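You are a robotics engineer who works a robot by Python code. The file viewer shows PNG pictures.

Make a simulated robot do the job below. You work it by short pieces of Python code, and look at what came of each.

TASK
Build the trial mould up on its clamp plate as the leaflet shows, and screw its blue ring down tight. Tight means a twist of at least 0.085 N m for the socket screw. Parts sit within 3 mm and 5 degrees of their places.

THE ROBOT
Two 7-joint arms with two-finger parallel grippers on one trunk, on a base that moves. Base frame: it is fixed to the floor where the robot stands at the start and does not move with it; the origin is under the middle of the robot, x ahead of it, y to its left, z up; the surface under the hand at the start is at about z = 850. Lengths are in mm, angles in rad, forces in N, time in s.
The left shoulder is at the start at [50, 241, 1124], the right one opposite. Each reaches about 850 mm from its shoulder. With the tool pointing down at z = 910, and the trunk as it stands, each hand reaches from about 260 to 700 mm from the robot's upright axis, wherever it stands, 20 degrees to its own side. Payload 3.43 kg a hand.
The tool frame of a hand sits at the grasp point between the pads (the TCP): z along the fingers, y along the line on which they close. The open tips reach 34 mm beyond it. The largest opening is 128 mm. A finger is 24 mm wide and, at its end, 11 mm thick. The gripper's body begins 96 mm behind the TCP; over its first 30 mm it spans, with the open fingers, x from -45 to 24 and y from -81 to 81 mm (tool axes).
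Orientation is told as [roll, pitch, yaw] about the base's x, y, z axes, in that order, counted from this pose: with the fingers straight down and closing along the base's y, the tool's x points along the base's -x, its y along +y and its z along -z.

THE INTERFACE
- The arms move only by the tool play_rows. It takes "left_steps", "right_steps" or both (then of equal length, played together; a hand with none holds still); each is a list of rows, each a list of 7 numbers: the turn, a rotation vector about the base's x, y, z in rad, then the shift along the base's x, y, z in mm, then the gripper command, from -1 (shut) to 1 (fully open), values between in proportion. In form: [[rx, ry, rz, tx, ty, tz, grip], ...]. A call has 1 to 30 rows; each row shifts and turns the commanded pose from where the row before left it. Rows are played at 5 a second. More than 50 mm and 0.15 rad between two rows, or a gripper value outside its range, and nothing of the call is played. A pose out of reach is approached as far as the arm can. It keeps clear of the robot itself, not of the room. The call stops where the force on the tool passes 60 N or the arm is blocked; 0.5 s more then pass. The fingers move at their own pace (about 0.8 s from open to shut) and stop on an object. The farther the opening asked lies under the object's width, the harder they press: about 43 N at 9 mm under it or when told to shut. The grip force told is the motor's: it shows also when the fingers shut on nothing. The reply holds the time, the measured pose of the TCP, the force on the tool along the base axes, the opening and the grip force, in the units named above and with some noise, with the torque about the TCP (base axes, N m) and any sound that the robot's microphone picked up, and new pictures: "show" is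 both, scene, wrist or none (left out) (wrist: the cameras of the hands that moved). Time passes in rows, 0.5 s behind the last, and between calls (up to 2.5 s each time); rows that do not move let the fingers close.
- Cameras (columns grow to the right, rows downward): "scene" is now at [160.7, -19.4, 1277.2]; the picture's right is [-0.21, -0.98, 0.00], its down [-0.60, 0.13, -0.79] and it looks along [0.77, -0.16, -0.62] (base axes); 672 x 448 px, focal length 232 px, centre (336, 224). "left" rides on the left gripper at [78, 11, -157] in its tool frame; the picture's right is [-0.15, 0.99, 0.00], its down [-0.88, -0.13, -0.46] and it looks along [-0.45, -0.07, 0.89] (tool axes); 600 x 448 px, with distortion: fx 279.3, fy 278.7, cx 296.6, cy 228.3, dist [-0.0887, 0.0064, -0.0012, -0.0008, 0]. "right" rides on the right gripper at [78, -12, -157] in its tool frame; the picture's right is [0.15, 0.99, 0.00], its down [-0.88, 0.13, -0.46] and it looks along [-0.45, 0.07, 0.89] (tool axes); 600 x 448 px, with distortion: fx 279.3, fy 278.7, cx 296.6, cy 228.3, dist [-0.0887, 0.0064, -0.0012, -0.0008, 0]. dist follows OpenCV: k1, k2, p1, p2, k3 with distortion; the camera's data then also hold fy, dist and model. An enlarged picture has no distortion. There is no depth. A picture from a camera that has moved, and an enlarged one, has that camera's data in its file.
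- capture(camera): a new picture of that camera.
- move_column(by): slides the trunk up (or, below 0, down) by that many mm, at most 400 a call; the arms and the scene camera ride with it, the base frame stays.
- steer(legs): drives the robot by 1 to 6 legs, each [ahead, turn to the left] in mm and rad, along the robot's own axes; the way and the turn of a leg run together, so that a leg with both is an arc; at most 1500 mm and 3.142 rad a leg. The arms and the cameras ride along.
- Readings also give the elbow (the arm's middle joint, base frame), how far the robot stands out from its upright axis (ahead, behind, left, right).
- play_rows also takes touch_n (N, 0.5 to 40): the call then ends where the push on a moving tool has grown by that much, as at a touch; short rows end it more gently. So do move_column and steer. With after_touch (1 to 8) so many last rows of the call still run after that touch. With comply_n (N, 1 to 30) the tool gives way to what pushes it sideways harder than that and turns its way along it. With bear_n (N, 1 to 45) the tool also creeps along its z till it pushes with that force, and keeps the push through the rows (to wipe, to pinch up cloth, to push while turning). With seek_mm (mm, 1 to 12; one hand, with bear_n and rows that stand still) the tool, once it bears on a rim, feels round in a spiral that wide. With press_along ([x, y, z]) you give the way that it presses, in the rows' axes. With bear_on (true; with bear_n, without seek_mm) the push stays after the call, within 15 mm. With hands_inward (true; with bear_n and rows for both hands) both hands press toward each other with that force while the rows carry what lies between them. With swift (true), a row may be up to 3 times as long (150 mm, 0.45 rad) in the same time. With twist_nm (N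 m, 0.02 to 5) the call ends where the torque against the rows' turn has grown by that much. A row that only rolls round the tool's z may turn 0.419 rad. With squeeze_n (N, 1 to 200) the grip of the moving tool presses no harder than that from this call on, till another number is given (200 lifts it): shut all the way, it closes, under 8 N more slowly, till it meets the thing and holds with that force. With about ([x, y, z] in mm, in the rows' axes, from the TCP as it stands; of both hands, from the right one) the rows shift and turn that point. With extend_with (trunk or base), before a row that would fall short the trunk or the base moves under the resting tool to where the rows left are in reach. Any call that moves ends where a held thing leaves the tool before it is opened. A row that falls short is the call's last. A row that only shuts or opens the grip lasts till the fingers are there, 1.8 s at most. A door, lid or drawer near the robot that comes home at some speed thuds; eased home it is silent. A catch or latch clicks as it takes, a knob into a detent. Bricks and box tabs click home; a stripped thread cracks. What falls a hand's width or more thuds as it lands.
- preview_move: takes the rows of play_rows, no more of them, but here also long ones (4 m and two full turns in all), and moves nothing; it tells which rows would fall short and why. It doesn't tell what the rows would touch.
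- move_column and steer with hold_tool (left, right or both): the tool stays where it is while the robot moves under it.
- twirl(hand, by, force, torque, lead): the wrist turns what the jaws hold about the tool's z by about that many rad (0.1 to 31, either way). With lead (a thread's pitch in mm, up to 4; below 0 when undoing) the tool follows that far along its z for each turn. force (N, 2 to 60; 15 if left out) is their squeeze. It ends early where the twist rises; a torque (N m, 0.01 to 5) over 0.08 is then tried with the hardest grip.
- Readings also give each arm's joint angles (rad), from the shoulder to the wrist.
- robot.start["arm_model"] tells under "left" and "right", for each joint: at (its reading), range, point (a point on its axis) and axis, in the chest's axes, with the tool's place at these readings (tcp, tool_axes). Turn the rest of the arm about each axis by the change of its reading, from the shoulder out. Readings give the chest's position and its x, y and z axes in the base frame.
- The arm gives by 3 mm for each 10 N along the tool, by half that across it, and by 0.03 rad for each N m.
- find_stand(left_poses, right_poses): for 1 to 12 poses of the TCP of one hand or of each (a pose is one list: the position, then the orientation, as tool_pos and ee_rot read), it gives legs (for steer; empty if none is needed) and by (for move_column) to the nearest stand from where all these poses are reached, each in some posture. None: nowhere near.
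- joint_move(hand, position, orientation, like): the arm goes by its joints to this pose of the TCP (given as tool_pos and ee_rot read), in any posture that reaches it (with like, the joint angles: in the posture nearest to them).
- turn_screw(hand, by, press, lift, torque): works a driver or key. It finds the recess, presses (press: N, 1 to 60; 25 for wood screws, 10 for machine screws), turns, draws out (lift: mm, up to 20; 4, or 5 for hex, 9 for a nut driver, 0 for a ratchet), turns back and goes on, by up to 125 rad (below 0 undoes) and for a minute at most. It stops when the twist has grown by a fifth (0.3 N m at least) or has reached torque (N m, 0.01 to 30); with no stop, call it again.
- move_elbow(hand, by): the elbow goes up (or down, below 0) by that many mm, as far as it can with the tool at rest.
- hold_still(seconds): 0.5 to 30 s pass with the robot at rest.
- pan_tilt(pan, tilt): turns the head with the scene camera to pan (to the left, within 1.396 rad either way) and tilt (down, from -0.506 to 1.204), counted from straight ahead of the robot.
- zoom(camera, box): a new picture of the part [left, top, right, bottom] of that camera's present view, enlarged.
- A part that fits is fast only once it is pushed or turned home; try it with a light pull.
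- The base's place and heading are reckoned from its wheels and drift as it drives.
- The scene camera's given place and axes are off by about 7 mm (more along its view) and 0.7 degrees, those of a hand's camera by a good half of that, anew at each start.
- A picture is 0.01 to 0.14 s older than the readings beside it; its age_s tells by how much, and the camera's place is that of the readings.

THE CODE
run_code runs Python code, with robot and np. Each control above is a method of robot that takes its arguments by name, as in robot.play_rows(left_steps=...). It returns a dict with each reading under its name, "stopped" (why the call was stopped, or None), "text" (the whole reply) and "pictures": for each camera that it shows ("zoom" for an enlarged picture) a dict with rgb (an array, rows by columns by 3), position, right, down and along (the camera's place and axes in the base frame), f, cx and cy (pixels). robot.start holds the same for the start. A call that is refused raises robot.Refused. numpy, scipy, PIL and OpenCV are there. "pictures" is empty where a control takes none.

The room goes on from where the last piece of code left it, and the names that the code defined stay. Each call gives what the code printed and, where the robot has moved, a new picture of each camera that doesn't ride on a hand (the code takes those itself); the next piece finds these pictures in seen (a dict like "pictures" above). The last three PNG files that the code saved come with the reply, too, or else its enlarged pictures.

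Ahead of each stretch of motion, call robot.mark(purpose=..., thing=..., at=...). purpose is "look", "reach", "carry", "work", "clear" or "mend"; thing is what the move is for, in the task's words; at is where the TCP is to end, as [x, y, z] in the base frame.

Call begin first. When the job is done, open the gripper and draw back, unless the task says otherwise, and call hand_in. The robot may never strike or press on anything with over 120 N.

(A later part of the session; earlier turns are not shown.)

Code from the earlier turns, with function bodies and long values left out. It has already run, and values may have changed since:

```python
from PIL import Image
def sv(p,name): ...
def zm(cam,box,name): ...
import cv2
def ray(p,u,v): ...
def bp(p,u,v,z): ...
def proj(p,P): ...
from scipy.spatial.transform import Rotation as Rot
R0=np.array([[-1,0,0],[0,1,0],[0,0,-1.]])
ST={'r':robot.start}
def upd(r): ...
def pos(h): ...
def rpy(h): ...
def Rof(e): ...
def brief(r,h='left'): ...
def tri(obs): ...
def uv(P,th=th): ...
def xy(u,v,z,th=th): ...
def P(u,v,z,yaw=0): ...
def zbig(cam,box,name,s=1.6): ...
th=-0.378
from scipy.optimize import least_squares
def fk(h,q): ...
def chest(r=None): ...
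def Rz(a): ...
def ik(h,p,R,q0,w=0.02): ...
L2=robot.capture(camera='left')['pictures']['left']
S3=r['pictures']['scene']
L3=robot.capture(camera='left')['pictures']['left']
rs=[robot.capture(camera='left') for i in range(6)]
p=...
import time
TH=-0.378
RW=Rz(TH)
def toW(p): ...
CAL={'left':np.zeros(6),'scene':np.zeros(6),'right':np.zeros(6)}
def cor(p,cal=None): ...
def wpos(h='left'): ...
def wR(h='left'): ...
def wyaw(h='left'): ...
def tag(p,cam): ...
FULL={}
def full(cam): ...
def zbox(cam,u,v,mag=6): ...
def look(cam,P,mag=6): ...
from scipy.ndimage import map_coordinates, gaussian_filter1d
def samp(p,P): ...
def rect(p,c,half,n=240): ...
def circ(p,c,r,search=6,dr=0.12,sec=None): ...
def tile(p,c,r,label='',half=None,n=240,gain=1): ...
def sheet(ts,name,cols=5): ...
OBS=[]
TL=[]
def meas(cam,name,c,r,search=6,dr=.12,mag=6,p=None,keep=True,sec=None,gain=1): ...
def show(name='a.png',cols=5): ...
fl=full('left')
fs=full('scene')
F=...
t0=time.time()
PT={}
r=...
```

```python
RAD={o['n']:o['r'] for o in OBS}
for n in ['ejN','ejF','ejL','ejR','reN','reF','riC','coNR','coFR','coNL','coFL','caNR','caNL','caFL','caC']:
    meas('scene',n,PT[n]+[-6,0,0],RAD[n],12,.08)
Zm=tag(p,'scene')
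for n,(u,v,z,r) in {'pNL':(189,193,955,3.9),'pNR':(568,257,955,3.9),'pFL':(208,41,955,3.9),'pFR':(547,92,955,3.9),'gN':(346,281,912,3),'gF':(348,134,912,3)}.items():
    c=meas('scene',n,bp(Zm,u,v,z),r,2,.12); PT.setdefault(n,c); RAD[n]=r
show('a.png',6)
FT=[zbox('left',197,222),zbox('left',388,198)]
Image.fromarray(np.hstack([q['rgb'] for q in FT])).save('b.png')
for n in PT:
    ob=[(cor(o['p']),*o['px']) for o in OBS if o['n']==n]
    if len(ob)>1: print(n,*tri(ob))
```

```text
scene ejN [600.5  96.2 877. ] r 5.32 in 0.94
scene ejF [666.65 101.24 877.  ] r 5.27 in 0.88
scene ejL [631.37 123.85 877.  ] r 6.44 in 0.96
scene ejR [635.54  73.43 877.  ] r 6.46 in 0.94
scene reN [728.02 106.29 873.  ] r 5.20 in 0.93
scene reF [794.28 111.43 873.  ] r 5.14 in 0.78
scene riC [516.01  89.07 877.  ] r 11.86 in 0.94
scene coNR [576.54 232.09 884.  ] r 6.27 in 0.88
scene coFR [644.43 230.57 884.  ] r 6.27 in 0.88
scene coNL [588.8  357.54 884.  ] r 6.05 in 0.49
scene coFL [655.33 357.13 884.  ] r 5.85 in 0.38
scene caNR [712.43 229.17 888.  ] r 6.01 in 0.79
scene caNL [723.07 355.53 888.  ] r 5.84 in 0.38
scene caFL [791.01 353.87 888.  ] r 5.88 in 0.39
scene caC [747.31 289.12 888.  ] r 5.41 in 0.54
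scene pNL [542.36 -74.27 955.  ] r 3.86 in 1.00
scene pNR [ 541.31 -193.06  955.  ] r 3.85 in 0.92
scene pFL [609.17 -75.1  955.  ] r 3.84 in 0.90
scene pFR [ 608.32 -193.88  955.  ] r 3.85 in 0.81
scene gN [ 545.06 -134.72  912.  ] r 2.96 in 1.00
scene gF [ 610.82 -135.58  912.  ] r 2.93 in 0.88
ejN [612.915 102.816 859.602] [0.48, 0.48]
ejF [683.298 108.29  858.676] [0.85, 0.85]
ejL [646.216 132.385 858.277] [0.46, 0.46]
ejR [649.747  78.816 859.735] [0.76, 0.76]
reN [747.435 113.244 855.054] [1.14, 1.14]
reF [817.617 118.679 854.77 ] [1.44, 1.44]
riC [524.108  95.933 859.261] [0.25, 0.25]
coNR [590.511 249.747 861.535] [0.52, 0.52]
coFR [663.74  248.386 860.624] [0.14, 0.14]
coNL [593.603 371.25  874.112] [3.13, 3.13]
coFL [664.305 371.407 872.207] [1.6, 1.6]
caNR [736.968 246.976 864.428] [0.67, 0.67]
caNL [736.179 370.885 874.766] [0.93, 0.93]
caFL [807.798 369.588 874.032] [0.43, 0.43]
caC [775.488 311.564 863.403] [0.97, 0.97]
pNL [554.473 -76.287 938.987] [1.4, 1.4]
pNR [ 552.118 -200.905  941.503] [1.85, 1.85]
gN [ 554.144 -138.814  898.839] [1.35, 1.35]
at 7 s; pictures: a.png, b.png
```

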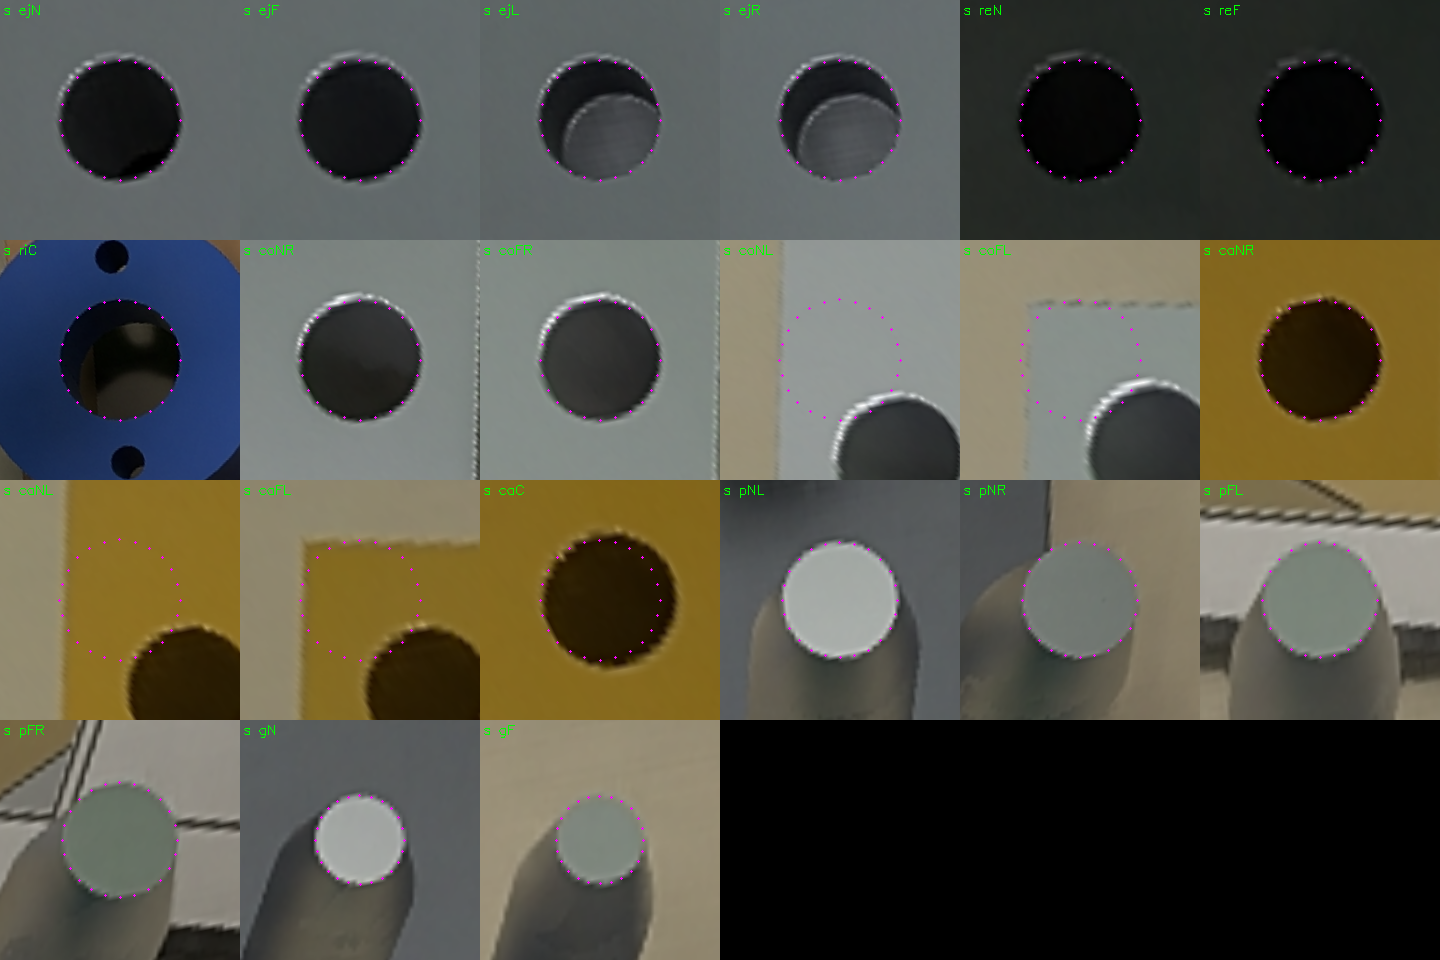

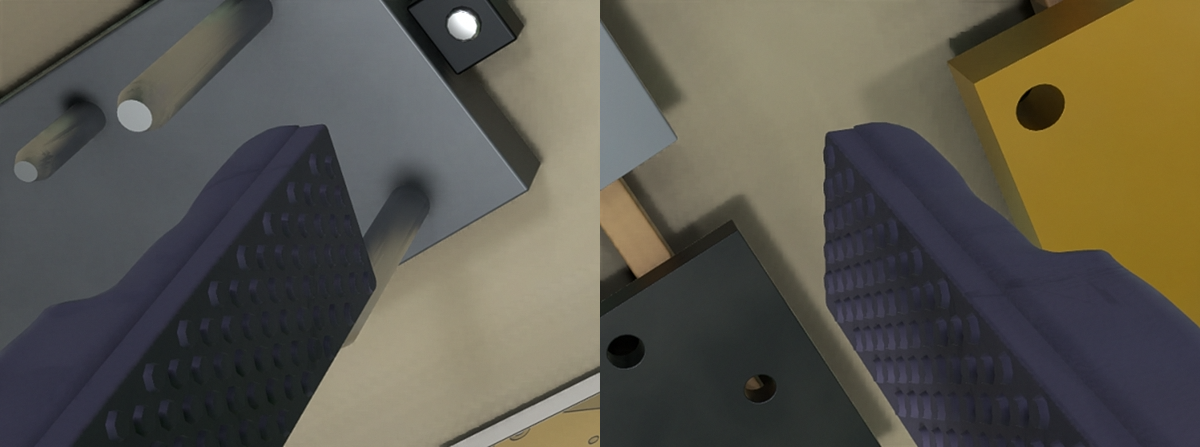

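```python
for n in ['coNL','coFL','caNL','caFL','caC']: meas('scene',n,PT[n]+[-13,-15,0],RAD[n]*.97,5,.08)
TL.clear()
from scipy.spatial.transform import Slerp
def Ry(yaw,pitch=0,roll=0): return Rz(yaw)@Rot.from_euler('yx',[pitch,roll]).as_matrix()@R0
GR={'left':128.,'right':128.}
def g_of(w): return float(np.clip(w/64-1,-1,1))
def plan(wps,h='left',v=45,wv=0.14,rnd=25,ease=True):
    """wps: (pos, R|yaw|None, width|None) in table axes -> rows on a rounded path"""
    Ps=[wpos(h)]; Rs=[wR(h)]; Gs=[GR[h]]
    for p,R,g in wps:
        Ps.append(np.array(p,float)); Rs.append(Rs[-1] if R is None else (Ry(R) if np.isscalar(R) else R)); Gs.append(Gs[-1] if g is None else g)
    L=[max(np.linalg.norm(Ps[i+1]-Ps[i])/v,Rot.from_matrix(Rs[i+1]@Rs[i].T).magnitude()/wv,1e-3) for i in range(len(wps))]
    T=np.r_[0,np.cumsum(L)]; Ps=np.array(Ps); sl=Slerp(T,Rot.from_matrix(np.array(Rs)))
    lin=lambda s:np.array([np.interp(s,T,Ps[:,k]) for k in range(3)])
    def Pat(s):
        for i in range(1,len(T)-1):
            d=min(rnd/v,L[i-1]/2,L[i]/2)
            if abs(s-T[i])<d:
                a=(s-T[i]+d)/(2*d); return (1-a)**2*lin(T[i]-d)+2*a*(1-a)*Ps[i]+a*a*lin(T[i]+d)
        return lin(s)
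    if ease and T[-1]>1.5:
        n=int(np.ceil(T[-1]+1)); wt=np.ones(n); wt[0]=wt[-1]=.5
    else: n=int(np.ceil(T[-1]-1e-6)); wt=np.ones(n)
    ss=np.clip(np.r_[0,np.cumsum(wt)]/wt.sum()*T[-1],0,T[-1]); rows=[]
    for a,b in zip(ss[:-1],ss[1:]):
        rv=(sl(b)*sl(a).inv()).as_rotvec()
        rows.append([float(x) for x in np.r_[RW@rv,RW@(Pat(b)-Pat(a)),g_of(np.interp(b,T,Gs))]])
    return rows,Ps[-1],Rs[-1],Gs[-1]
def rep(r,h='left'):
    e=Rot.from_matrix(wR(h)@R0.T).as_euler('xyz')
    print('t',r['t'],'stop:',r['stopped'],'| W',wpos(h).round(2),'rpy',e.round(4),'F',(RW.T@r[h+'_wrist_force']).round(1),'T',(RW.T@r[h+'_ft_torque']).round(2),'w',r[h+'_grip_width'],'gf',r[h+'_finger_force'],'q',np.round(r[h+'_joint angles'],2),'elb',(RW.T@r[h+'_elbow']).round())
    for l in r['text'].split('\n'):
        if not l.startswith(('t:','left_tool','left_ee','left_wrist_force:','left_ft_torque:','left_grip','left_finger','left_joint','left_elbow','right_','trunk','robot x','stands','chest','head','left joints')): print('   ',l)
def go(wps,purpose=None,thing=None,h='left',v=45,wv=.14,rnd=25,still=0,dry=False,ease=True,**kw):
    rows,P,R,g=plan(wps,h,v,wv,rnd,ease); rows+=[[0,0,0,0,0,0,g_of(g)]]*still
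    if dry:
        rr=rows if len(rows)<=30 else plan(wps,h,v*len(rows)/27,wv*len(rows)/27,rnd,ease)[0]
        print(len(rows),'rows:',robot.preview_move(**{h+'_steps':rr})['text']); return
    if purpose: robot.mark(purpose=purpose,thing=thing,at=[float(x) for x in RW@P])
    for i in range(0,len(rows),30):
        r=upd(robot.play_rows(**{h+'_steps':rows[i:i+30]},**kw))
        if r['stopped']: break
    GR[h]=g; rep(r,h); print('    err',(wpos(h)-P).round(2),Rot.from_matrix(wR(h)@R.T).as_rotvec().round(4)); return r
# fingertip corners in the hand camera
TIP=[(FT[0],(325,125),(12,-64,34)),(FT[0],(376,288),(-12,-64,34)),(FT[1],(226,133),(12,64,34)),(FT[1],(225,298),(-12,64,34))]
for q,px,X in TIP:
    o,d=ray(q,*px); o=q['Rt'].T@(o-q['tcp']); d=q['Rt'].T@d; print(X,o,o+d*(34-o[2])/d[2])
go([((640,105,1000),0.076,112)],dry=True)
r=go([((640,105,1000),0.076,112)],'reach','grey ejector plate')
sv(full('left'),'a.png')
```

```text
scene coNL [578.7  351.52 884.  ] r 6.24 in 0.83
scene coFL [646.36 350.01 884.  ] r 6.17 in 0.85
scene caNL [714.29 348.69 888.  ] r 6.00 in 0.82
scene caFL [782.04 347.2  888.  ] r 5.97 in 0.78
scene caC [747.24 288.25 888.  ] r 5.90 in 0.86
(12, -64, 34) [  76.569   10.314 -158.398] [  9.268 -72.305  34.   ]
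(-12, -64, 34) [  76.569   10.314 -158.398] [-14.664 -72.637  34.   ]
(12, 64, 34) [  76.569   10.314 -158.398] [ 8.219 58.665 34.   ]
(-12, 64, 34) [  76.569   10.314 -158.398] [-14.139  58.208  34.   ]
5 rows: every row is in reach
t 9.0 stop: None | W [ 641.23  105.5  1000.7 ] rpy [ 0.004 -0.002  0.077] F [-0.4 -0.1 -0.1] T [-0.01 -0.02  0.  ] w 110.9 gf 0.1 q [ 2.25  1.24 -1.93  2.14 -1.24  1.7  -1.77] elb [ 542.  385. 1193.]
    err [1.23 0.5  0.7 ] [ 0.004 -0.002  0.001]
at 9 s; pictures: scene, a.png
```

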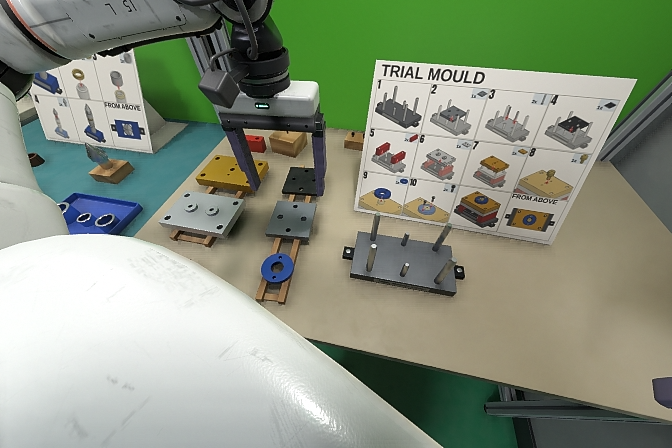

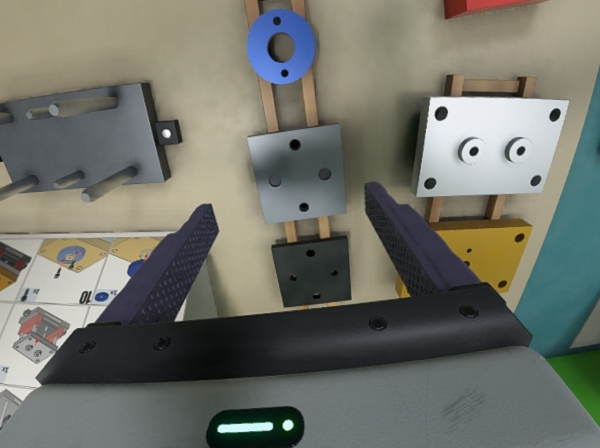

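```python
a=full('left'); FULL.clear(); b=full('left')
print(a['p0'],b['p0'],Rot.from_matrix(a['R0']@b['R0'].T).as_rotvec())
for q in (fl,a,b): print(q['Rt'].T@(q['p0']-q['tcp']),(q['Rt'].T@q['R0']).T.round(4).ravel())
print(fs['p0'],full('scene')['p0'],toW(seen['scene'])['p0'],Rot.from_matrix(fs['R0']@full('scene')['R0'].T).as_rotvec())
for n in ['ejN','ejF','ejL','ejR','reN','reF','reL','reR','riC','riN','riF','coNR','coFR','coNL','coFL','caNL','caC']:
    meas('left',n,PT[n],RAD[n],7,.06)
for n,(u,v,z,r) in {'pNL':(55,112,950,3.9),'pFL':(88,196,950,3.9),'gN':(30,114,910,3),'gF':(59,184,910,3)}.items():
    meas('left',n,bp(b,u,v,z),r,3,.12)
show('a.png',7)
FT2=[zbox('left',209,220),zbox('left',376,200)]
Image.fromarray(np.hstack([q['rgb'] for q in FT2])).save('b.png')
ST2=look('scene',wpos()-[0,0,34],6); Image.fromarray(ST2['rgb']).resize((1344,896),Image.LANCZOS).save('c.png')
```

```text
[ 562.656  109.914 1158.   ] [ 562.656  109.914 1158.   ] [0. 0. 0.]
[  76.569   10.314 -158.398] [-0.145  0.99  -0.001 -0.881 -0.13  -0.454 -0.45  -0.065  0.891]
[  77.688   11.073 -157.413] [-0.147  0.989  0.001 -0.881 -0.13  -0.455 -0.45  -0.068  0.891]
[  77.688   11.073 -157.413] [-0.147  0.989  0.001 -0.881 -0.13  -0.455 -0.45  -0.068  0.891]
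[ 339.094  -54.07  1255.8  ] [ 339.057  -53.977 1256.1  ] [ 339.057  -53.977 1256.1  ] [ 0.  0. -0.]
left ejN [614.05 105.95 877.  ] r 5.50 in 0.85
left ejF [681.65 110.69 877.  ] r 5.48 in 1.00
left ejL [645.77 134.13 877.  ] r 6.68 in 0.85
left ejR [649.73  82.3  877.  ] r 6.63 in 0.93
left reN [743.7  115.05 873.  ] r 5.46 in 0.97
left reF [811.18 119.97 873.  ] r 5.41 in 0.90
left reL [775.6  143.43 873.  ] r 4.63 in 0.82
left reR [779.49  91.58 873.  ] r 4.68 in 0.86
left riC [528.32  99.67 877.  ] r 12.20 in 0.94
left riN [507.54  98.19 877.  ] r 3.41 in 1.00
left riF [549.19 101.15 877.  ] r 3.39 in 1.00
left coNR [591.17 245.88 884.  ] r 6.64 in 0.78
left coFR [660.76 243.75 884.  ] r 6.49 in 0.78
left coNL [594.53 368.32 884.  ] r 6.54 in 0.69
left coFL [663.76 366.07 884.  ] r 6.44 in 0.93
left caNL [732.93 364.19 888.  ] r 6.22 in 1.00
left caC [765.71 302.57 888.  ] r 5.61 in 0.65
left pNL [558.23 -69.28 950.  ] r 4.04 in 0.96
left pFL [628.21 -70.26 950.  ] r 4.01 in 0.92
left gN [ 557.96 -130.86  910.  ] r 3.03 in 0.96
left gF [ 622.36 -126.84  910.  ] r 3.05 in 0.64
at 9 s; pictures: a.png, b.png, c.png
```

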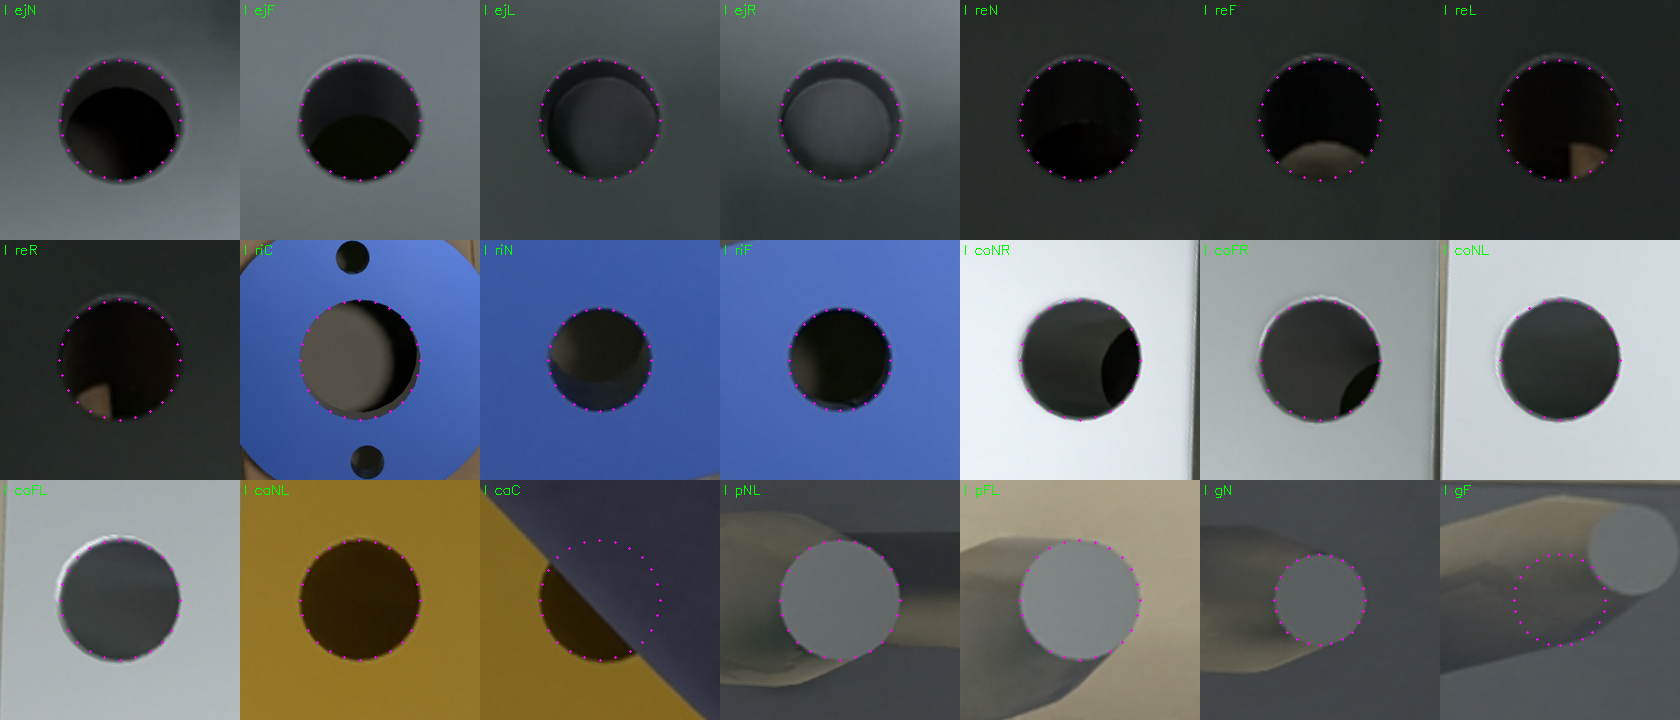

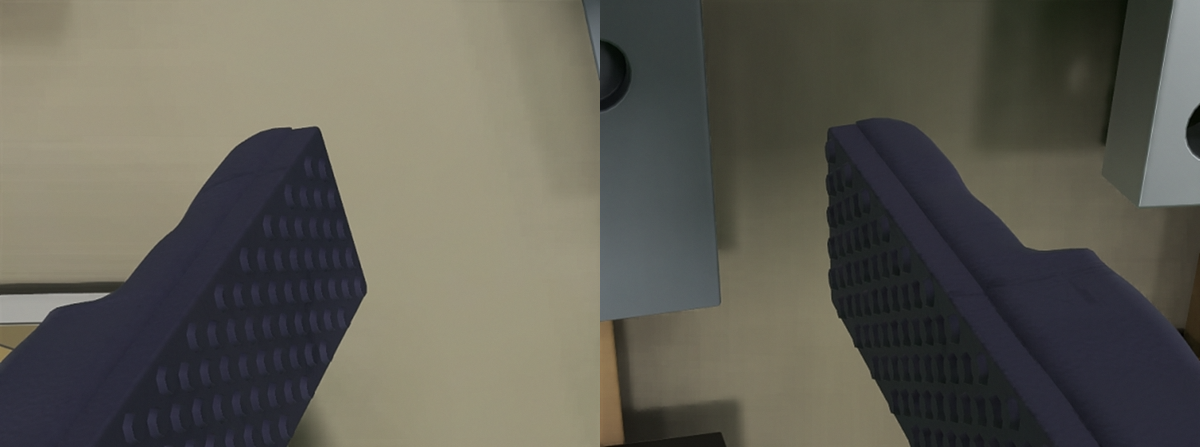

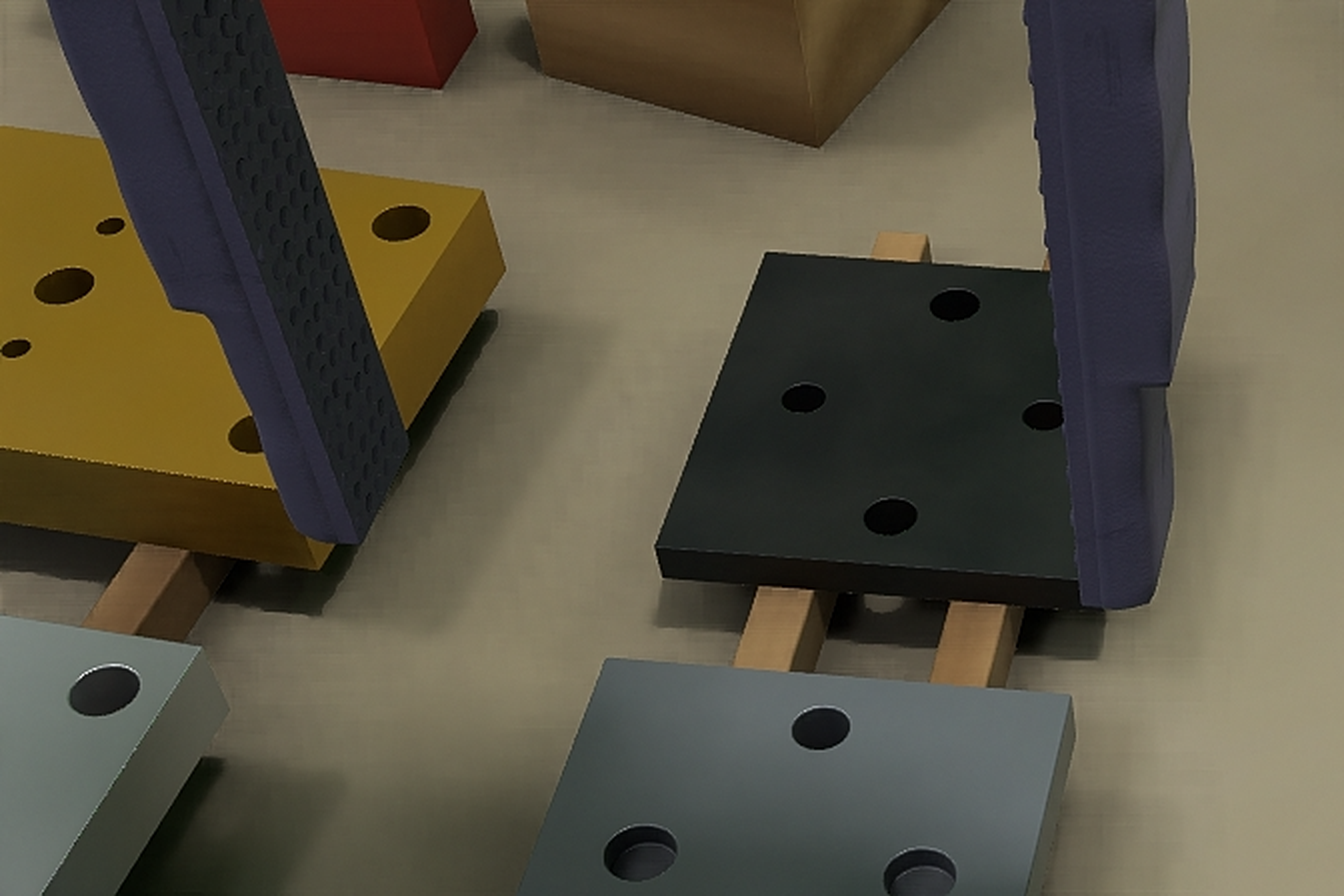

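```python
def drop(n,cam='left',t=None):
    t=ST['r']['t'] if t is None else t
    OBS[:]=[o for o in OBS if not(o['n']==n and o['p']['cam']==cam and o['p']['t']==t)]
drop('caC'); meas('left','gF',[625.7,-131.8,910],3,1,.06); TL.clear()
aa=0.1476; bb=0.4735
RC=np.array([[-np.sin(aa),np.cos(aa),0],[-np.cos(bb)*np.cos(aa),-np.cos(bb)*np.sin(aa),-np.sin(bb)],[-np.sin(bb)*np.cos(aa),-np.sin(bb)*np.sin(aa),np.cos(bb)]]).T
PC=np.array([77.6,11.4,-157.])
def toolof(q):
    R=q['R0']@RC.T; return q['p0']-R@PC,R
TIPS=[(q,px,np.sign(X[0]),np.sign(X[1]),q['w'],toolof(q)) for q,px,X in TIP]
tb=toolof(b)
TIPS+=[(FT2[0],(317,127),1,-1,110.9,tb),(FT2[0],(367,292),-1,-1,110.9,tb),(FT2[1],(228,128),1,1,110.9,tb),(FT2[1],(232,294),-1,1,110.9,tb),
       (ST2,(358/2,544/2),1,1,110.9,tb),(ST2,(410/2,447/2),-1,1,110.9,tb),(ST2,(1081/2,605/2),1,-1,110.9,tb)]
GROUPS=[['ejN','ejF','ejL','ejR'],['reN','reF','reL','reR'],['riC','riN','riF'],['coNR','coFR','coNL','coFL'],['caNR','caNL','caFL','caC'],['pNL','pNR','pFL','pFR'],['gN','gF']]
def ba(sp=0.25,sr=0.0004,verbose=True):
    cnt={}
    for o in OBS: cnt[o['n']]=cnt.get(o['n'],0)+1
    names=list(cnt); views=sorted({(o['p']['cam'],o['p']['t']) for o in OBS})
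    ni={n:i for i,n in enumerate(names)}; vi={v:i for i,v in enumerate(views)}
    P0=np.array([o['p']['p0'] for o in OBS]); RR=np.array([o['p']['R0'] for o in OBS])
    D=np.array([[(o['px'][0]-o['p']['cx'])/o['p']['f'],(o['px'][1]-o['p']['cy'])/o['p']['f'],1] for o in OBS]); D/=np.linalg.norm(D,axis=1)[:,None]
    I=np.array([ni[o['n']] for o in OBS]); V=np.array([vi[(o['p']['cam'],o['p']['t'])] for o in OBS]); Cm=np.array([o['p']['cam']=='scene' for o in OBS]).astype(int)
    X0=np.array([PT.get(n,[o['c'] for o in OBS if o['n']==n][-1]) for n in names])
    def un(x): return x[:12].reshape(2,6),x[12:15],x[15:15+3*len(names)].reshape(-1,3),x[15+3*len(names):].reshape(-1,6)
    def parts(x):
        cal,fp,X,dv=un(x)
        Y=np.einsum('nij,ni->nj',RR,X[I]-P0)-cal[Cm,:3]-dv[V,:3]
        Y=Rot.from_rotvec(cal[Cm,3:]+dv[V,3:]).inv().apply(Y); dist=np.linalg.norm(Y,axis=1)[:,None]
        e=Y-D*dist; tp=[]
        for q,px,sx,sy,w,(tp_,tR) in TIPS:
            o,d=ray(cor(q,cal[int(q['cam']=='scene')]),*px); Z=tp_+tR@[sx*(11.5+fp[0]),sy*(w/2+fp[1]),34+fp[2]]-o
            tp.append((Z-d*(Z@d))/(0.3 if q['cam']=='left' else .6))
        return e,dist,np.array(tp)
    def f(x):
        cal,fp,X,dv=un(x); e,dist,tp=parts(x)
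        g=[(X[ni[n],2]-X[ni[G[0]],2])/0.1 for G in GROUPS for n in G[1:] if n in ni and G[0] in ni]
        return np.r_[(e/(0.06+dist*0.0002)).ravel(),tp.ravel(),g,(cal/np.array([[4]*3+[.007]*3,[8]*3+[.012]*3])).ravel(),(fp-[0,.6,0])/[.7,.5,.4],(dv/([sp]*3+[sr]*3)).ravel(),(X-X0).ravel()/100]
    s=least_squares(f,np.r_[CAL['left'],CAL['scene'],0,0,0,X0.ravel(),np.zeros(6*len(views))],loss='soft_l1',f_scale=2,x_scale='jac')
    cal,fp,X,dv=un(s.x); CAL['left'],CAL['scene']=cal.copy(); e,dist,tp=parts(s.x)
    sd=np.sqrt(np.diag(np.linalg.inv(s.jac.T@s.jac)))
    for n in names: PT[n]=X[ni[n]].copy()
    print('cal',cal[:,:3].round(2).tolist(),(cal[:,3:]*1000).round(1).tolist(),'sd',sd[:3].round(2),(sd[3:6]*1000).round(1),'fp',fp,'rms',np.sqrt((e**2).sum(1).mean()).round(3),'tip',np.abs(tp).max().round(1))
    print('bad',[(o['n'],o['p']['cam'],o['p']['t'],round(float(k),2)) for o,k in zip(OBS,np.linalg.norm(e,axis=1)) if k>.35])
    if verbose:
        for v in views: print(v,dv[vi[v],:3].round(2),(dv[vi[v],3:]*1000).round(2))
        for n in names: print(n,PT[n].round(2),un(sd)[2][ni[n]].round(2),cnt[n])
ba()
```

```text
left gF [ 625.69 -131.79  910.  ] r 3.02 in 0.93
cal [[3.98, -3.05, -0.77], [-7.01, -10.53, -1.44]] [[-3.9, 8.9, -3.2], [1.1, -7.3, 2.3]] sd [0.38 0.38 0.95] [1.4 1.6 1.7] fp [0.02  0.916 0.007] rms 0.054 tip 1.3
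bad []
('left', 7.3) [ 0.18 -0.11 -0.  ] [ 0.15 -0.2   0.68]
('left', 9.0) [-0.23  0.02 -0.04] [-0.13  0.17 -0.77]
('scene', 7.3) [-0.01 -0.01  0.  ] [-0.   -0.01  0.01]
ejN [612.62 111.89 876.  ] [0.44 0.3  0.88] 3
ejF [680.46 117.25 876.01] [0.48 0.32 0.88] 3
ejL [644.27 140.47 876.01] [0.45 0.31 0.88] 3
ejR [648.52  88.59 876.  ] [0.46 0.31 0.88] 3
reN [742.37 122.17 872.86] [0.58 0.39 0.95] 3
reF [810.22 127.63 872.86] [0.72 0.49 0.95] 3
reL [774.32 150.85 872.85] [0.65 0.45 0.95] 2
reR [778.45  98.9  872.85] [0.65 0.44 0.96] 2
riC [526.67 104.99 874.44] [0.49 0.34 0.91] 3
riN [505.78 103.31 874.44] [0.52 0.37 0.92] 2
riF [547.66 106.6  874.45] [0.47 0.33 0.92] 2
coNR [588.82 252.73 882.2 ] [0.5  0.45 0.89] 3
coFR [658.99 251.33 882.19] [0.51 0.44 0.89] 3
coNL [591.26 376.84 882.21] [0.65 0.72 0.89] 3
coFL [661.3  375.48 882.19] [0.67 0.72 0.89] 3
caNR [729.16 250.16 886.15] [0.6  0.51 0.95] 2
caNL [731.57 374.41 886.15] [0.73 0.78 0.95] 3
caFL [801.65 373.1  886.15] [0.84 0.83 0.95] 2
caC [765.4  311.57 886.15] [0.71 0.66 0.95] 2
pNL [557.77 -64.08 948.28] [0.57 0.51 0.9 ] 3
pNR [ 556.51 -188.02  948.26] [0.75 0.8  0.91] 2
gN [ 558.14 -126.01  907.28] [0.68 0.65 0.96] 3
pFL [627.8  -64.76 948.29] [0.57 0.5  0.89] 2
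pFR [ 626.43 -188.72  948.28] [0.78 0.81 0.9 ] 1
gF [ 626.11 -126.72  907.28] [0.68 0.66 0.96] 2
at 9 s; pictures: 138_zoom.png
```

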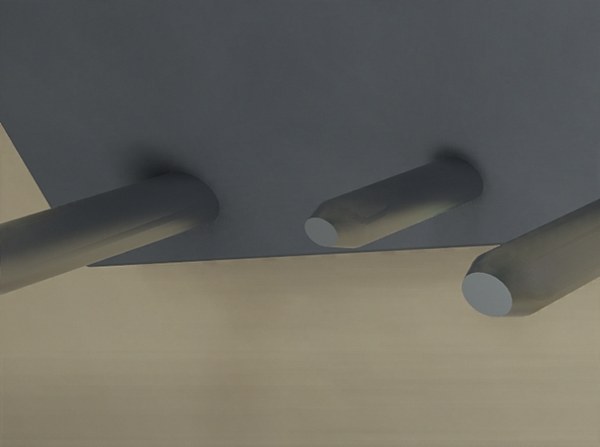

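```python
def grid(p,c,half,n=700,step=10,yaw=0,gain=1):
    p=cor(p); s=(np.arange(n)+.5-n/2)*2*half/n
    P=np.stack(np.broadcast_arrays(-s[:,None],-s[None,:],0),-1).astype(float)@Rz(yaw).T+c
    im=np.ascontiguousarray(np.clip(samp(p,P)*gain,0,255).astype(np.uint8)); ov=im.copy()
    for k in np.arange(-(half//step)*step,half+1e-6,step):
        x=int(round(n/2-k*n/2/half)); cv2.line(ov,(x,0),(x,n),(0,255,255),1); cv2.line(ov,(0,x),(n,x),(0,255,255),1)
    im=cv2.addWeighted(im,.72,ov,.28,0)
    for k in np.arange(-(half//step)*step,half+1e-6,step):
        x=int(round(n/2-k*n/2/half)); cv2.putText(im,'%g'%k,(x+2,12),0,.4,(255,255,0),1); cv2.putText(im,'%g'%k,(2,x-2),0,.4,(255,255,0),1)
    return im
def side(p,c,d,half,n=700,step=5,gain=1):
    """picture warped on the upright plane through c along d; labels: offset along d, absolute z"""
    p=cor(p); c=np.array(c,float)
    if d is None: d=np.cross(c-p['position'],[0,0,1])
    d=np.array(d,float); d/=np.linalg.norm(d); s=(np.arange(n)+.5-n/2)*2*half/n
    P=c+s[None,:,None]*d-s[:,None,None]*np.array([0,0,1.])
    im=np.ascontiguousarray(np.clip(samp(p,P)*gain,0,255).astype(np.uint8)); ov=im.copy(); ks=np.arange(-(half//step)*step,half+1e-6,step)
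    for k in ks:
        x=int(round(n/2+k*n/2/half)); cv2.line(ov,(x,0),(x,n),(0,255,255),1); cv2.line(ov,(0,x),(n,x),(0,255,255),1)
    im=cv2.addWeighted(im,.75,ov,.25,0)
    for k in ks:
        x=int(round(n/2+k*n/2/half)); cv2.putText(im,'%g'%k,(x+2,12),0,.4,(255,255,0),1); cv2.putText(im,'%g'%round(c[2]-k,1),(2,x-2),0,.4,(255,255,0),1)
    return im
def mean(*ns): return np.mean([PT[n] for n in ns],0)
def ang(a,b): d=PT[b]-PT[a]; return np.arctan2(d[1],d[0])
EJ=mean('ejN','ejF','ejL','ejR'); ey=ang('ejN','ejF'); print(EJ,ey,ang('ejR','ejL')-np.pi/2)
MC=mean('pNL','pNR','pFL','pFR'); my=ang('pNR','pNL')-np.pi/2; print(MC,my,ang('gN','gF'))
pz=look('left',EJ,3)
c1=EJ+Rz(ey)@[-47,-44,0]; c1[2]=870
c2=MC+Rz(my)@[-50,95,0]; c2[2]=860
sheet([grid(pz,EJ,60,yaw=ey,gain=1.3),side(look('scene',c1),c1,Rz(ey)@[0,-1,0],40),side(look('scene',c2),c2,Rz(my)@[0,-1,0],40),side(look('scene',PT['gN']-[0,0,20]),np.r_[PT['gN'][:2],890],None,30)],'a.png',2)
```

```text
[646.467 114.551 876.004] 0.07880775346908811 0.08173692903333296
[ 592.126 -126.394  948.278] -0.010212707479523075 -0.010408488451788577
at 9 s; pictures: a.png
```

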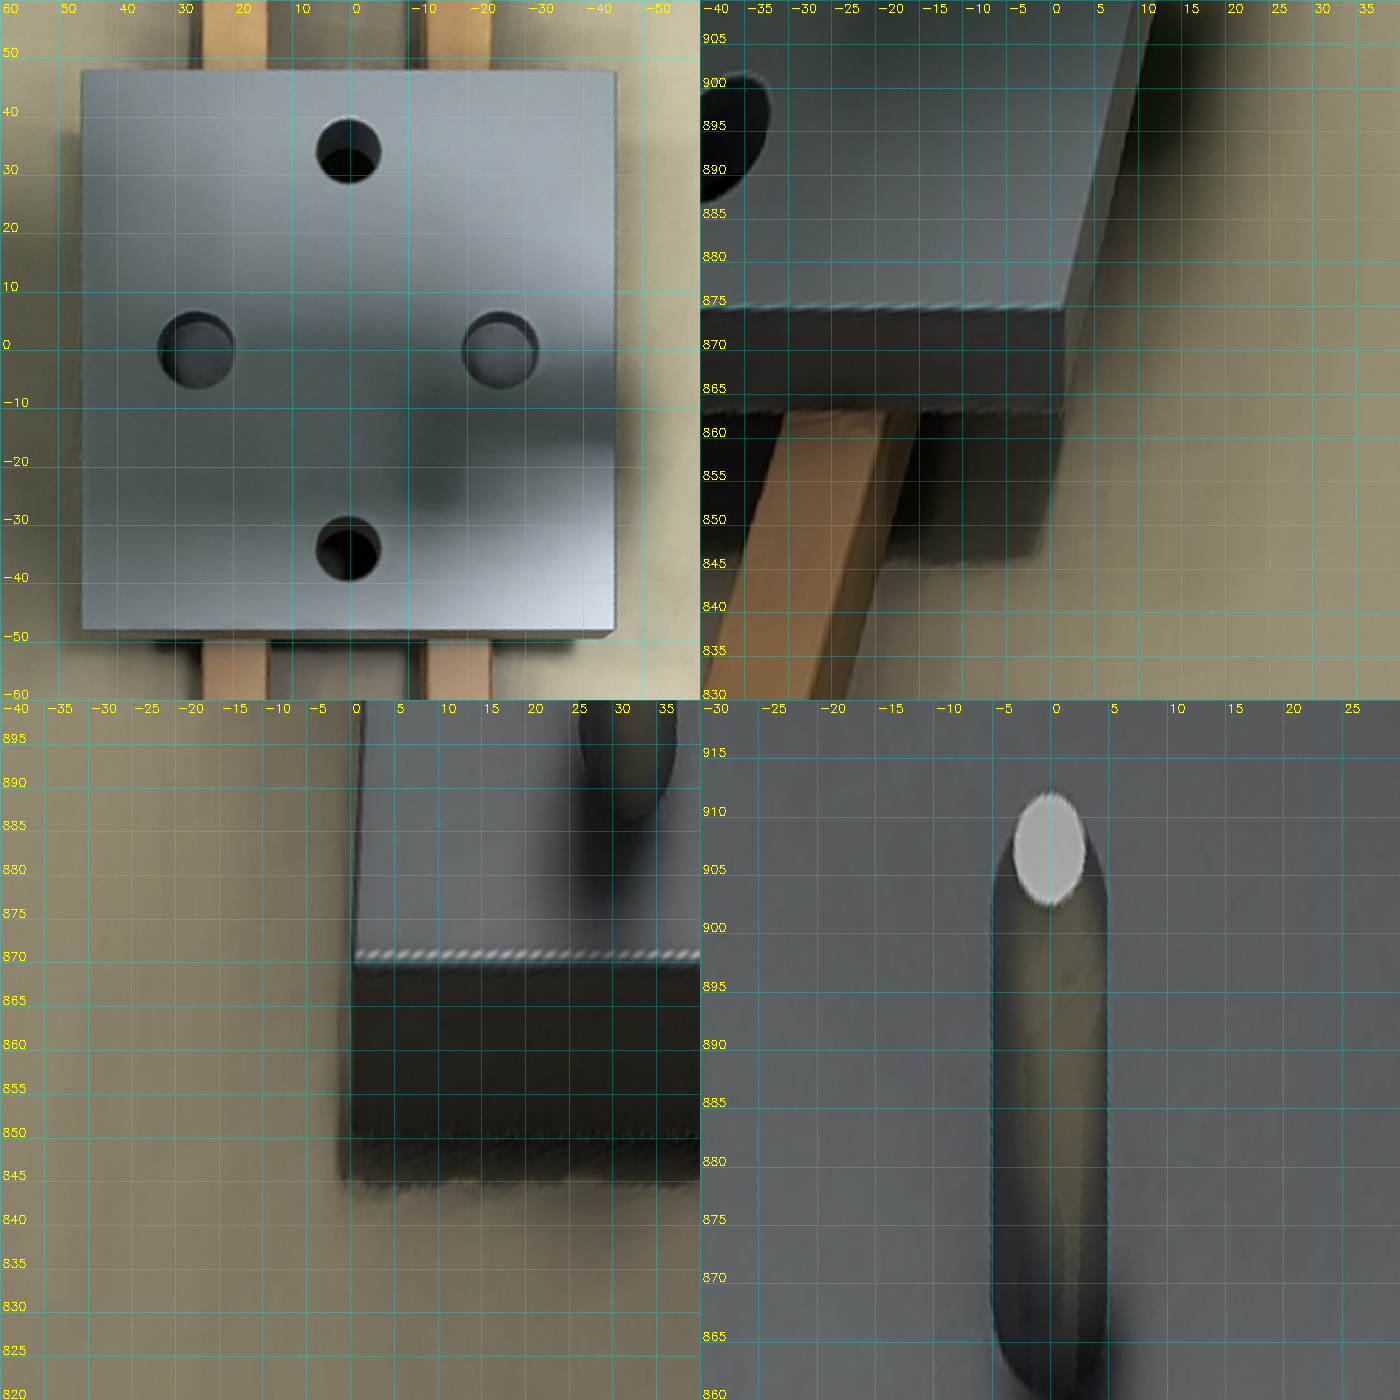

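```python
TW=np.zeros(3)
def toW(p):
    q=dict(p)
    for k in ('right','down','along'): q[k]=RW.T@np.array(p[k],float)
    q['position']=RW.T@(np.array(p['position'],float)-TW)
    M=np.stack([q['right'],q['down'],q['along']],1); U,_,Vt=np.linalg.svd(M); q['R0']=U@Vt; q['p0']=q['position'].copy()
    return q
def rpos(h='left'): return RW.T@(pos(h)-TW)
def rR(h='left'): return RW.T@Rof(rpy(h))
def tag(p,cam):
    q=toW(p); q['cam']=cam; q['t']=ST['r']['t']; q['w']=ST['r']['left_grip_width']; return cor(q)
def wpos(h='left'): return toolof(full('left'))[0] if h=='left' else rpos(h)
def wR(h='left'): return toolof(full('left'))[1] if h=='left' else rR(h)
def eul(R): return Rot.from_matrix(R@R0.T).as_euler('xyz')
np.set_printoptions(precision=4,linewidth=200)
def rep(r,h='left'):
    print('t',r['t'],'stop:',r['stopped'],'| W',wpos(h).round(2),eul(wR(h)).round(4),'read',rpos(h).round(1),eul(rR(h)).round(3),'\n    F',(RW.T@r[h+'_wrist_force']).round(1),'T',(RW.T@r[h+'_ft_torque']).round(2),'w',r[h+'_grip_width'],'gf',r[h+'_finger_force'],'q',np.round(r[h+'_joint angles'],2),'elb',(RW.T@(r[h+'_elbow']-TW)).round(),'chz',r['chest position'][2])
    for l in r['text'].split('\n'):
        if not l.startswith(('t:','left_tool','left_ee','left_wrist_force:','left_ft_torque:','left_grip','left_finger','left_joint','left_elbow','right_','trunk','robot x','stands','chest','head','left joints')): print('   ',l)
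def mark(purpose,thing,P=None): robot.mark(purpose=purpose,thing=thing,at=[float(x) for x in RW@(wpos() if P is None else np.array(P,float))+TW])
def go(wps,purpose=None,thing=None,h='left',v=45,wv=.14,rnd=25,still=0,dry=False,ease=True,pre=(),**kw):
    rows,P,R,g=plan(wps,h,v,wv,rnd,ease); rows=list(pre)+rows+[[0,0,0,0,0,0,g_of(g)]]*still
    if dry:
        rr=rows if len(rows)<=30 else plan(wps,h,v*len(rows)/26,wv*len(rows)/26,rnd,ease)[0]
        print(len(rows),'rows:',robot.preview_move(**{h+'_steps':rr})['text']); return
    if purpose: mark(purpose,thing,P)
    for i in range(0,len(rows),30):
        r=upd(robot.play_rows(**{h+'_steps':rows[i:i+30]},**kw))
        if r['stopped']: break
    GR[h]=g; rep(r,h); print('    err',(wpos(h)-P).round(2),Rot.from_matrix(wR(h)@R.T).as_rotvec().round(4)); return r
def grip(w,purpose=None,thing=None,**kw):
    if purpose: mark(purpose,thing)
    r=upd(robot.play_rows(left_steps=[[0,0,0,0,0,0,g_of(w)]],**kw)); GR['left']=w; rep(r); return r
print(wpos(),eul(wR()))
ey=0.080
r=go([((EJ[0],EJ[1],935),ey,112),((EJ[0],EJ[1],899.8),ey,112)],'reach','grey ejector plate',v=30)
sv(full('left'),'a.png')
```

```text
[ 640.9426  105.0782 1001.0017] [ 0.0034 -0.0005  0.0774]
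t 10.4 stop: None | W [646.15 113.33 899.06] [-0.0028 -0.0004  0.077 ] read [645.6 113.8 899.1] [-0.004 -0.001  0.077] 
    F [ 0.6 -0.5 -0.2] T [0.   0.04 0.02] w 110.9 gf 0.0 q [ 2.07  1.31 -2.08  2.2  -1.48  1.47 -1.8 ] elb [ 538.  397. 1160.] chz 1124.4
    err [-0.32 -1.22 -0.74] [-0.0028 -0.0006 -0.003 ]
at 10 s; pictures: scene, a.png
```

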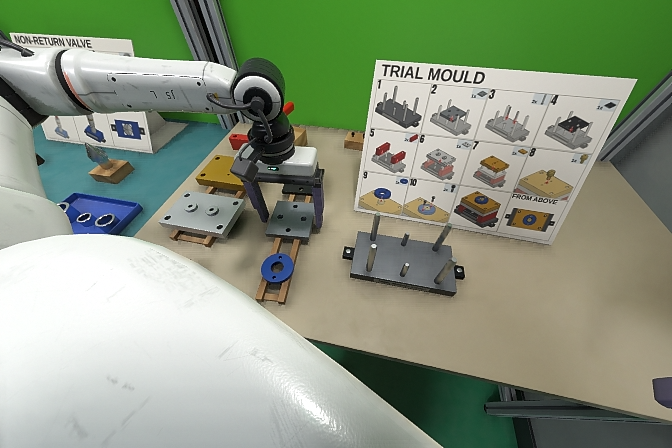

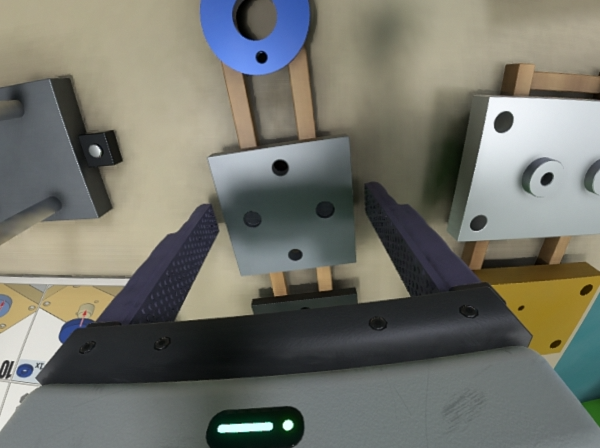

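```python
for n in ['ejN','ejF','ejL','ejR','riF','coNR','coFR']: meas('left',n,PT[n],RAD[n],2,.06)
ba(verbose=False); print(mean('ejN','ejF','ejL','ejR'),ang('ejN','ejF'))
r=grip(0,'reach','grey ejector plate')
H={}
for n in ['ejN','ejF','ejL','ejR']:
    c=meas('left',n,PT[n],RAD[n],3,.06,keep=False); H[n]=wR().T@(c-wpos()); print(H[n])
show('a.png',6)
```

```text
left ejN [612.93 110.41 876.  ] r 5.51 in 0.79
left ejF [680.74 115.76 876.01] r 5.51 in 0.96
left ejL [644.77 139.06 876.01] r 6.60 in 0.82
left ejR [648.77  87.17 876.  ] r 6.58 in 0.89
left riF [548.   105.27 874.45] r 3.42 in 1.00
left coNR [589.23 251.26 882.2 ] r 6.79 in 0.85
left coFR [659.35 249.85 882.19] r 6.57 in 0.94
cal [[4.52, -3.33, -0.97], [-7.85, -10.35, -2.03]] [[-5.3, 6.6, -3.0], [1.6, -4.6, 2.0]] sd [0.36 0.34 0.86] [1.2 1.6 1.7] fp [0.0309 0.9688 0.0043] rms 0.05 tip 1.3
bad []
[646.5705 113.885  876.1418] 0.0774911579557349
t 11.7 stop: None | W [646.13 113.25 899.22] [-0.0037 -0.001   0.0769] read [645.6 113.8 899.3] [-0.004 -0.001  0.077] 
    F [-0.2  0.  -0.1] T [ 0.    0.02 -0.03] w 91.6 gf 42.7 q [ 2.07  1.31 -2.08  2.2  -1.48  1.47 -1.8 ] elb [ 536.  395. 1160.] chz 1124.4
    left_mean force: [-0.12, 0.09, -0.05]
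left ejN [612.81 110.82 876.14] r 5.55 in 0.90
[33.4257  0.2204 23.0459]
left ejF [680.66 115.95 876.14] r 5.51 in 0.97
[-34.6131   0.1182  23.1152]
left ejL [644.7  139.36 876.15] r 6.62 in 0.86
[-0.5583 26.2244 22.9816]
left ejR [648.68  87.41 876.14] r 6.60 in 0.88
[ -0.5347 -25.8793  23.1852]
at 12 s; pictures: scene, a.png
```

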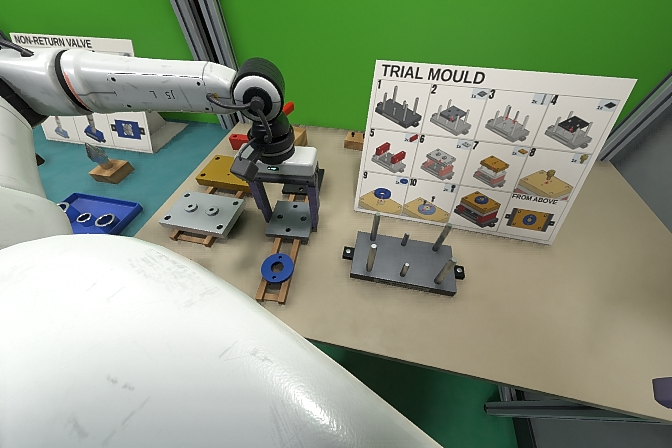

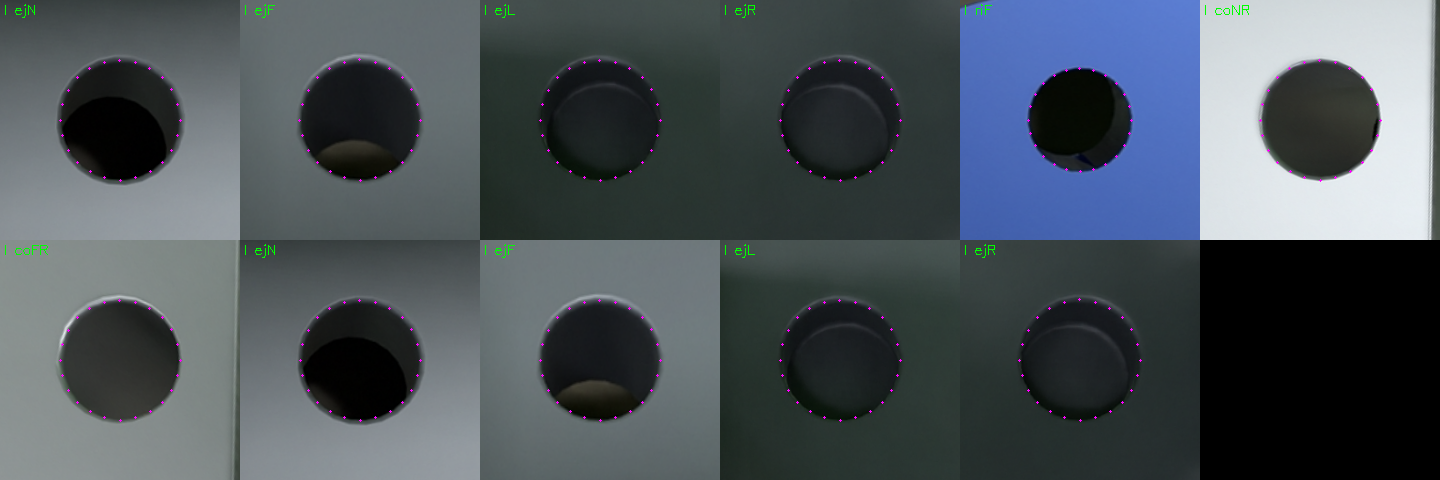

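```python
MC=mean('pNL','pNR','pFL','pFR'); my=ang('pNR','pNL')-np.pi/2; print(MC,my)
def held(names,search=2,gain=1,rad=None):
    for n in names:
        c=meas('left',n,wpos()+wR()@H[n],(rad or RAD)[n],search,.05,keep=False,gain=gain); h=wR().T@(c-wpos()); print('    in hand',h.round(2),'moved',(h-H[n]).round(2)); H[n]=h
def aim(pairs,Rg=None):
    """tool x,y,yaw that lay the held features over their targets"""
    def f(x):
        R=Ry(x[2]) if Rg is None else Rz(x[2]-eul(Rg)[2])@Rg
        return np.concatenate([(R@H[a])[:2]+x[:2]-np.array(PT[b] if isinstance(b,str) else b)[:2] for a,b in pairs])
    s=least_squares(f,[*MC[:2],eul(wR())[2]]); print('aim',s.x,'res',s.fun.round(2),'now',wpos()[:2],eul(wR())[2]); return s.x
x=aim([('ejN','gN'),('ejF','gF')])
p0=wpos()
wps=[((p0[0],p0[1],1003),None,0),((x[0],x[1],1003),x[2],0),((x[0],x[1],950),x[2],0)]
go(wps,dry=True)
r=go(wps,'carry','grey ejector plate',v=32,rnd=16,still=0)
sv(full('left'),'a.png')
```

```text
[ 591.8981 -126.9558  948.7553] -0.010894572569272398
aim [ 591.2697 -127.1358   -0.0108] res [-0.01  0.    0.01 -0.  ] now [646.1271 113.2525] 0.07693708035230734
10 rows: every row is in reach
t 15.7 stop: None | W [ 591.66 -126.81  949.44] [ 0.0029  0.0029 -0.0071] read [ 589.6 -125.7  949.3] [ 0.004  0.004 -0.008] 
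    F [-0.7 -0.7 -6.9] T [-0.02  0.01  0.01] w 91.6 gf 43.1 q [ 2.04  0.45 -1.9   1.9  -1.2   1.35 -1.41] elb [ 624.  169. 1247.] chz 1124.2
    err [ 0.39  0.32 -0.56] [0.003  0.0028 0.0037]
at 16 s; pictures: scene, a.png
```

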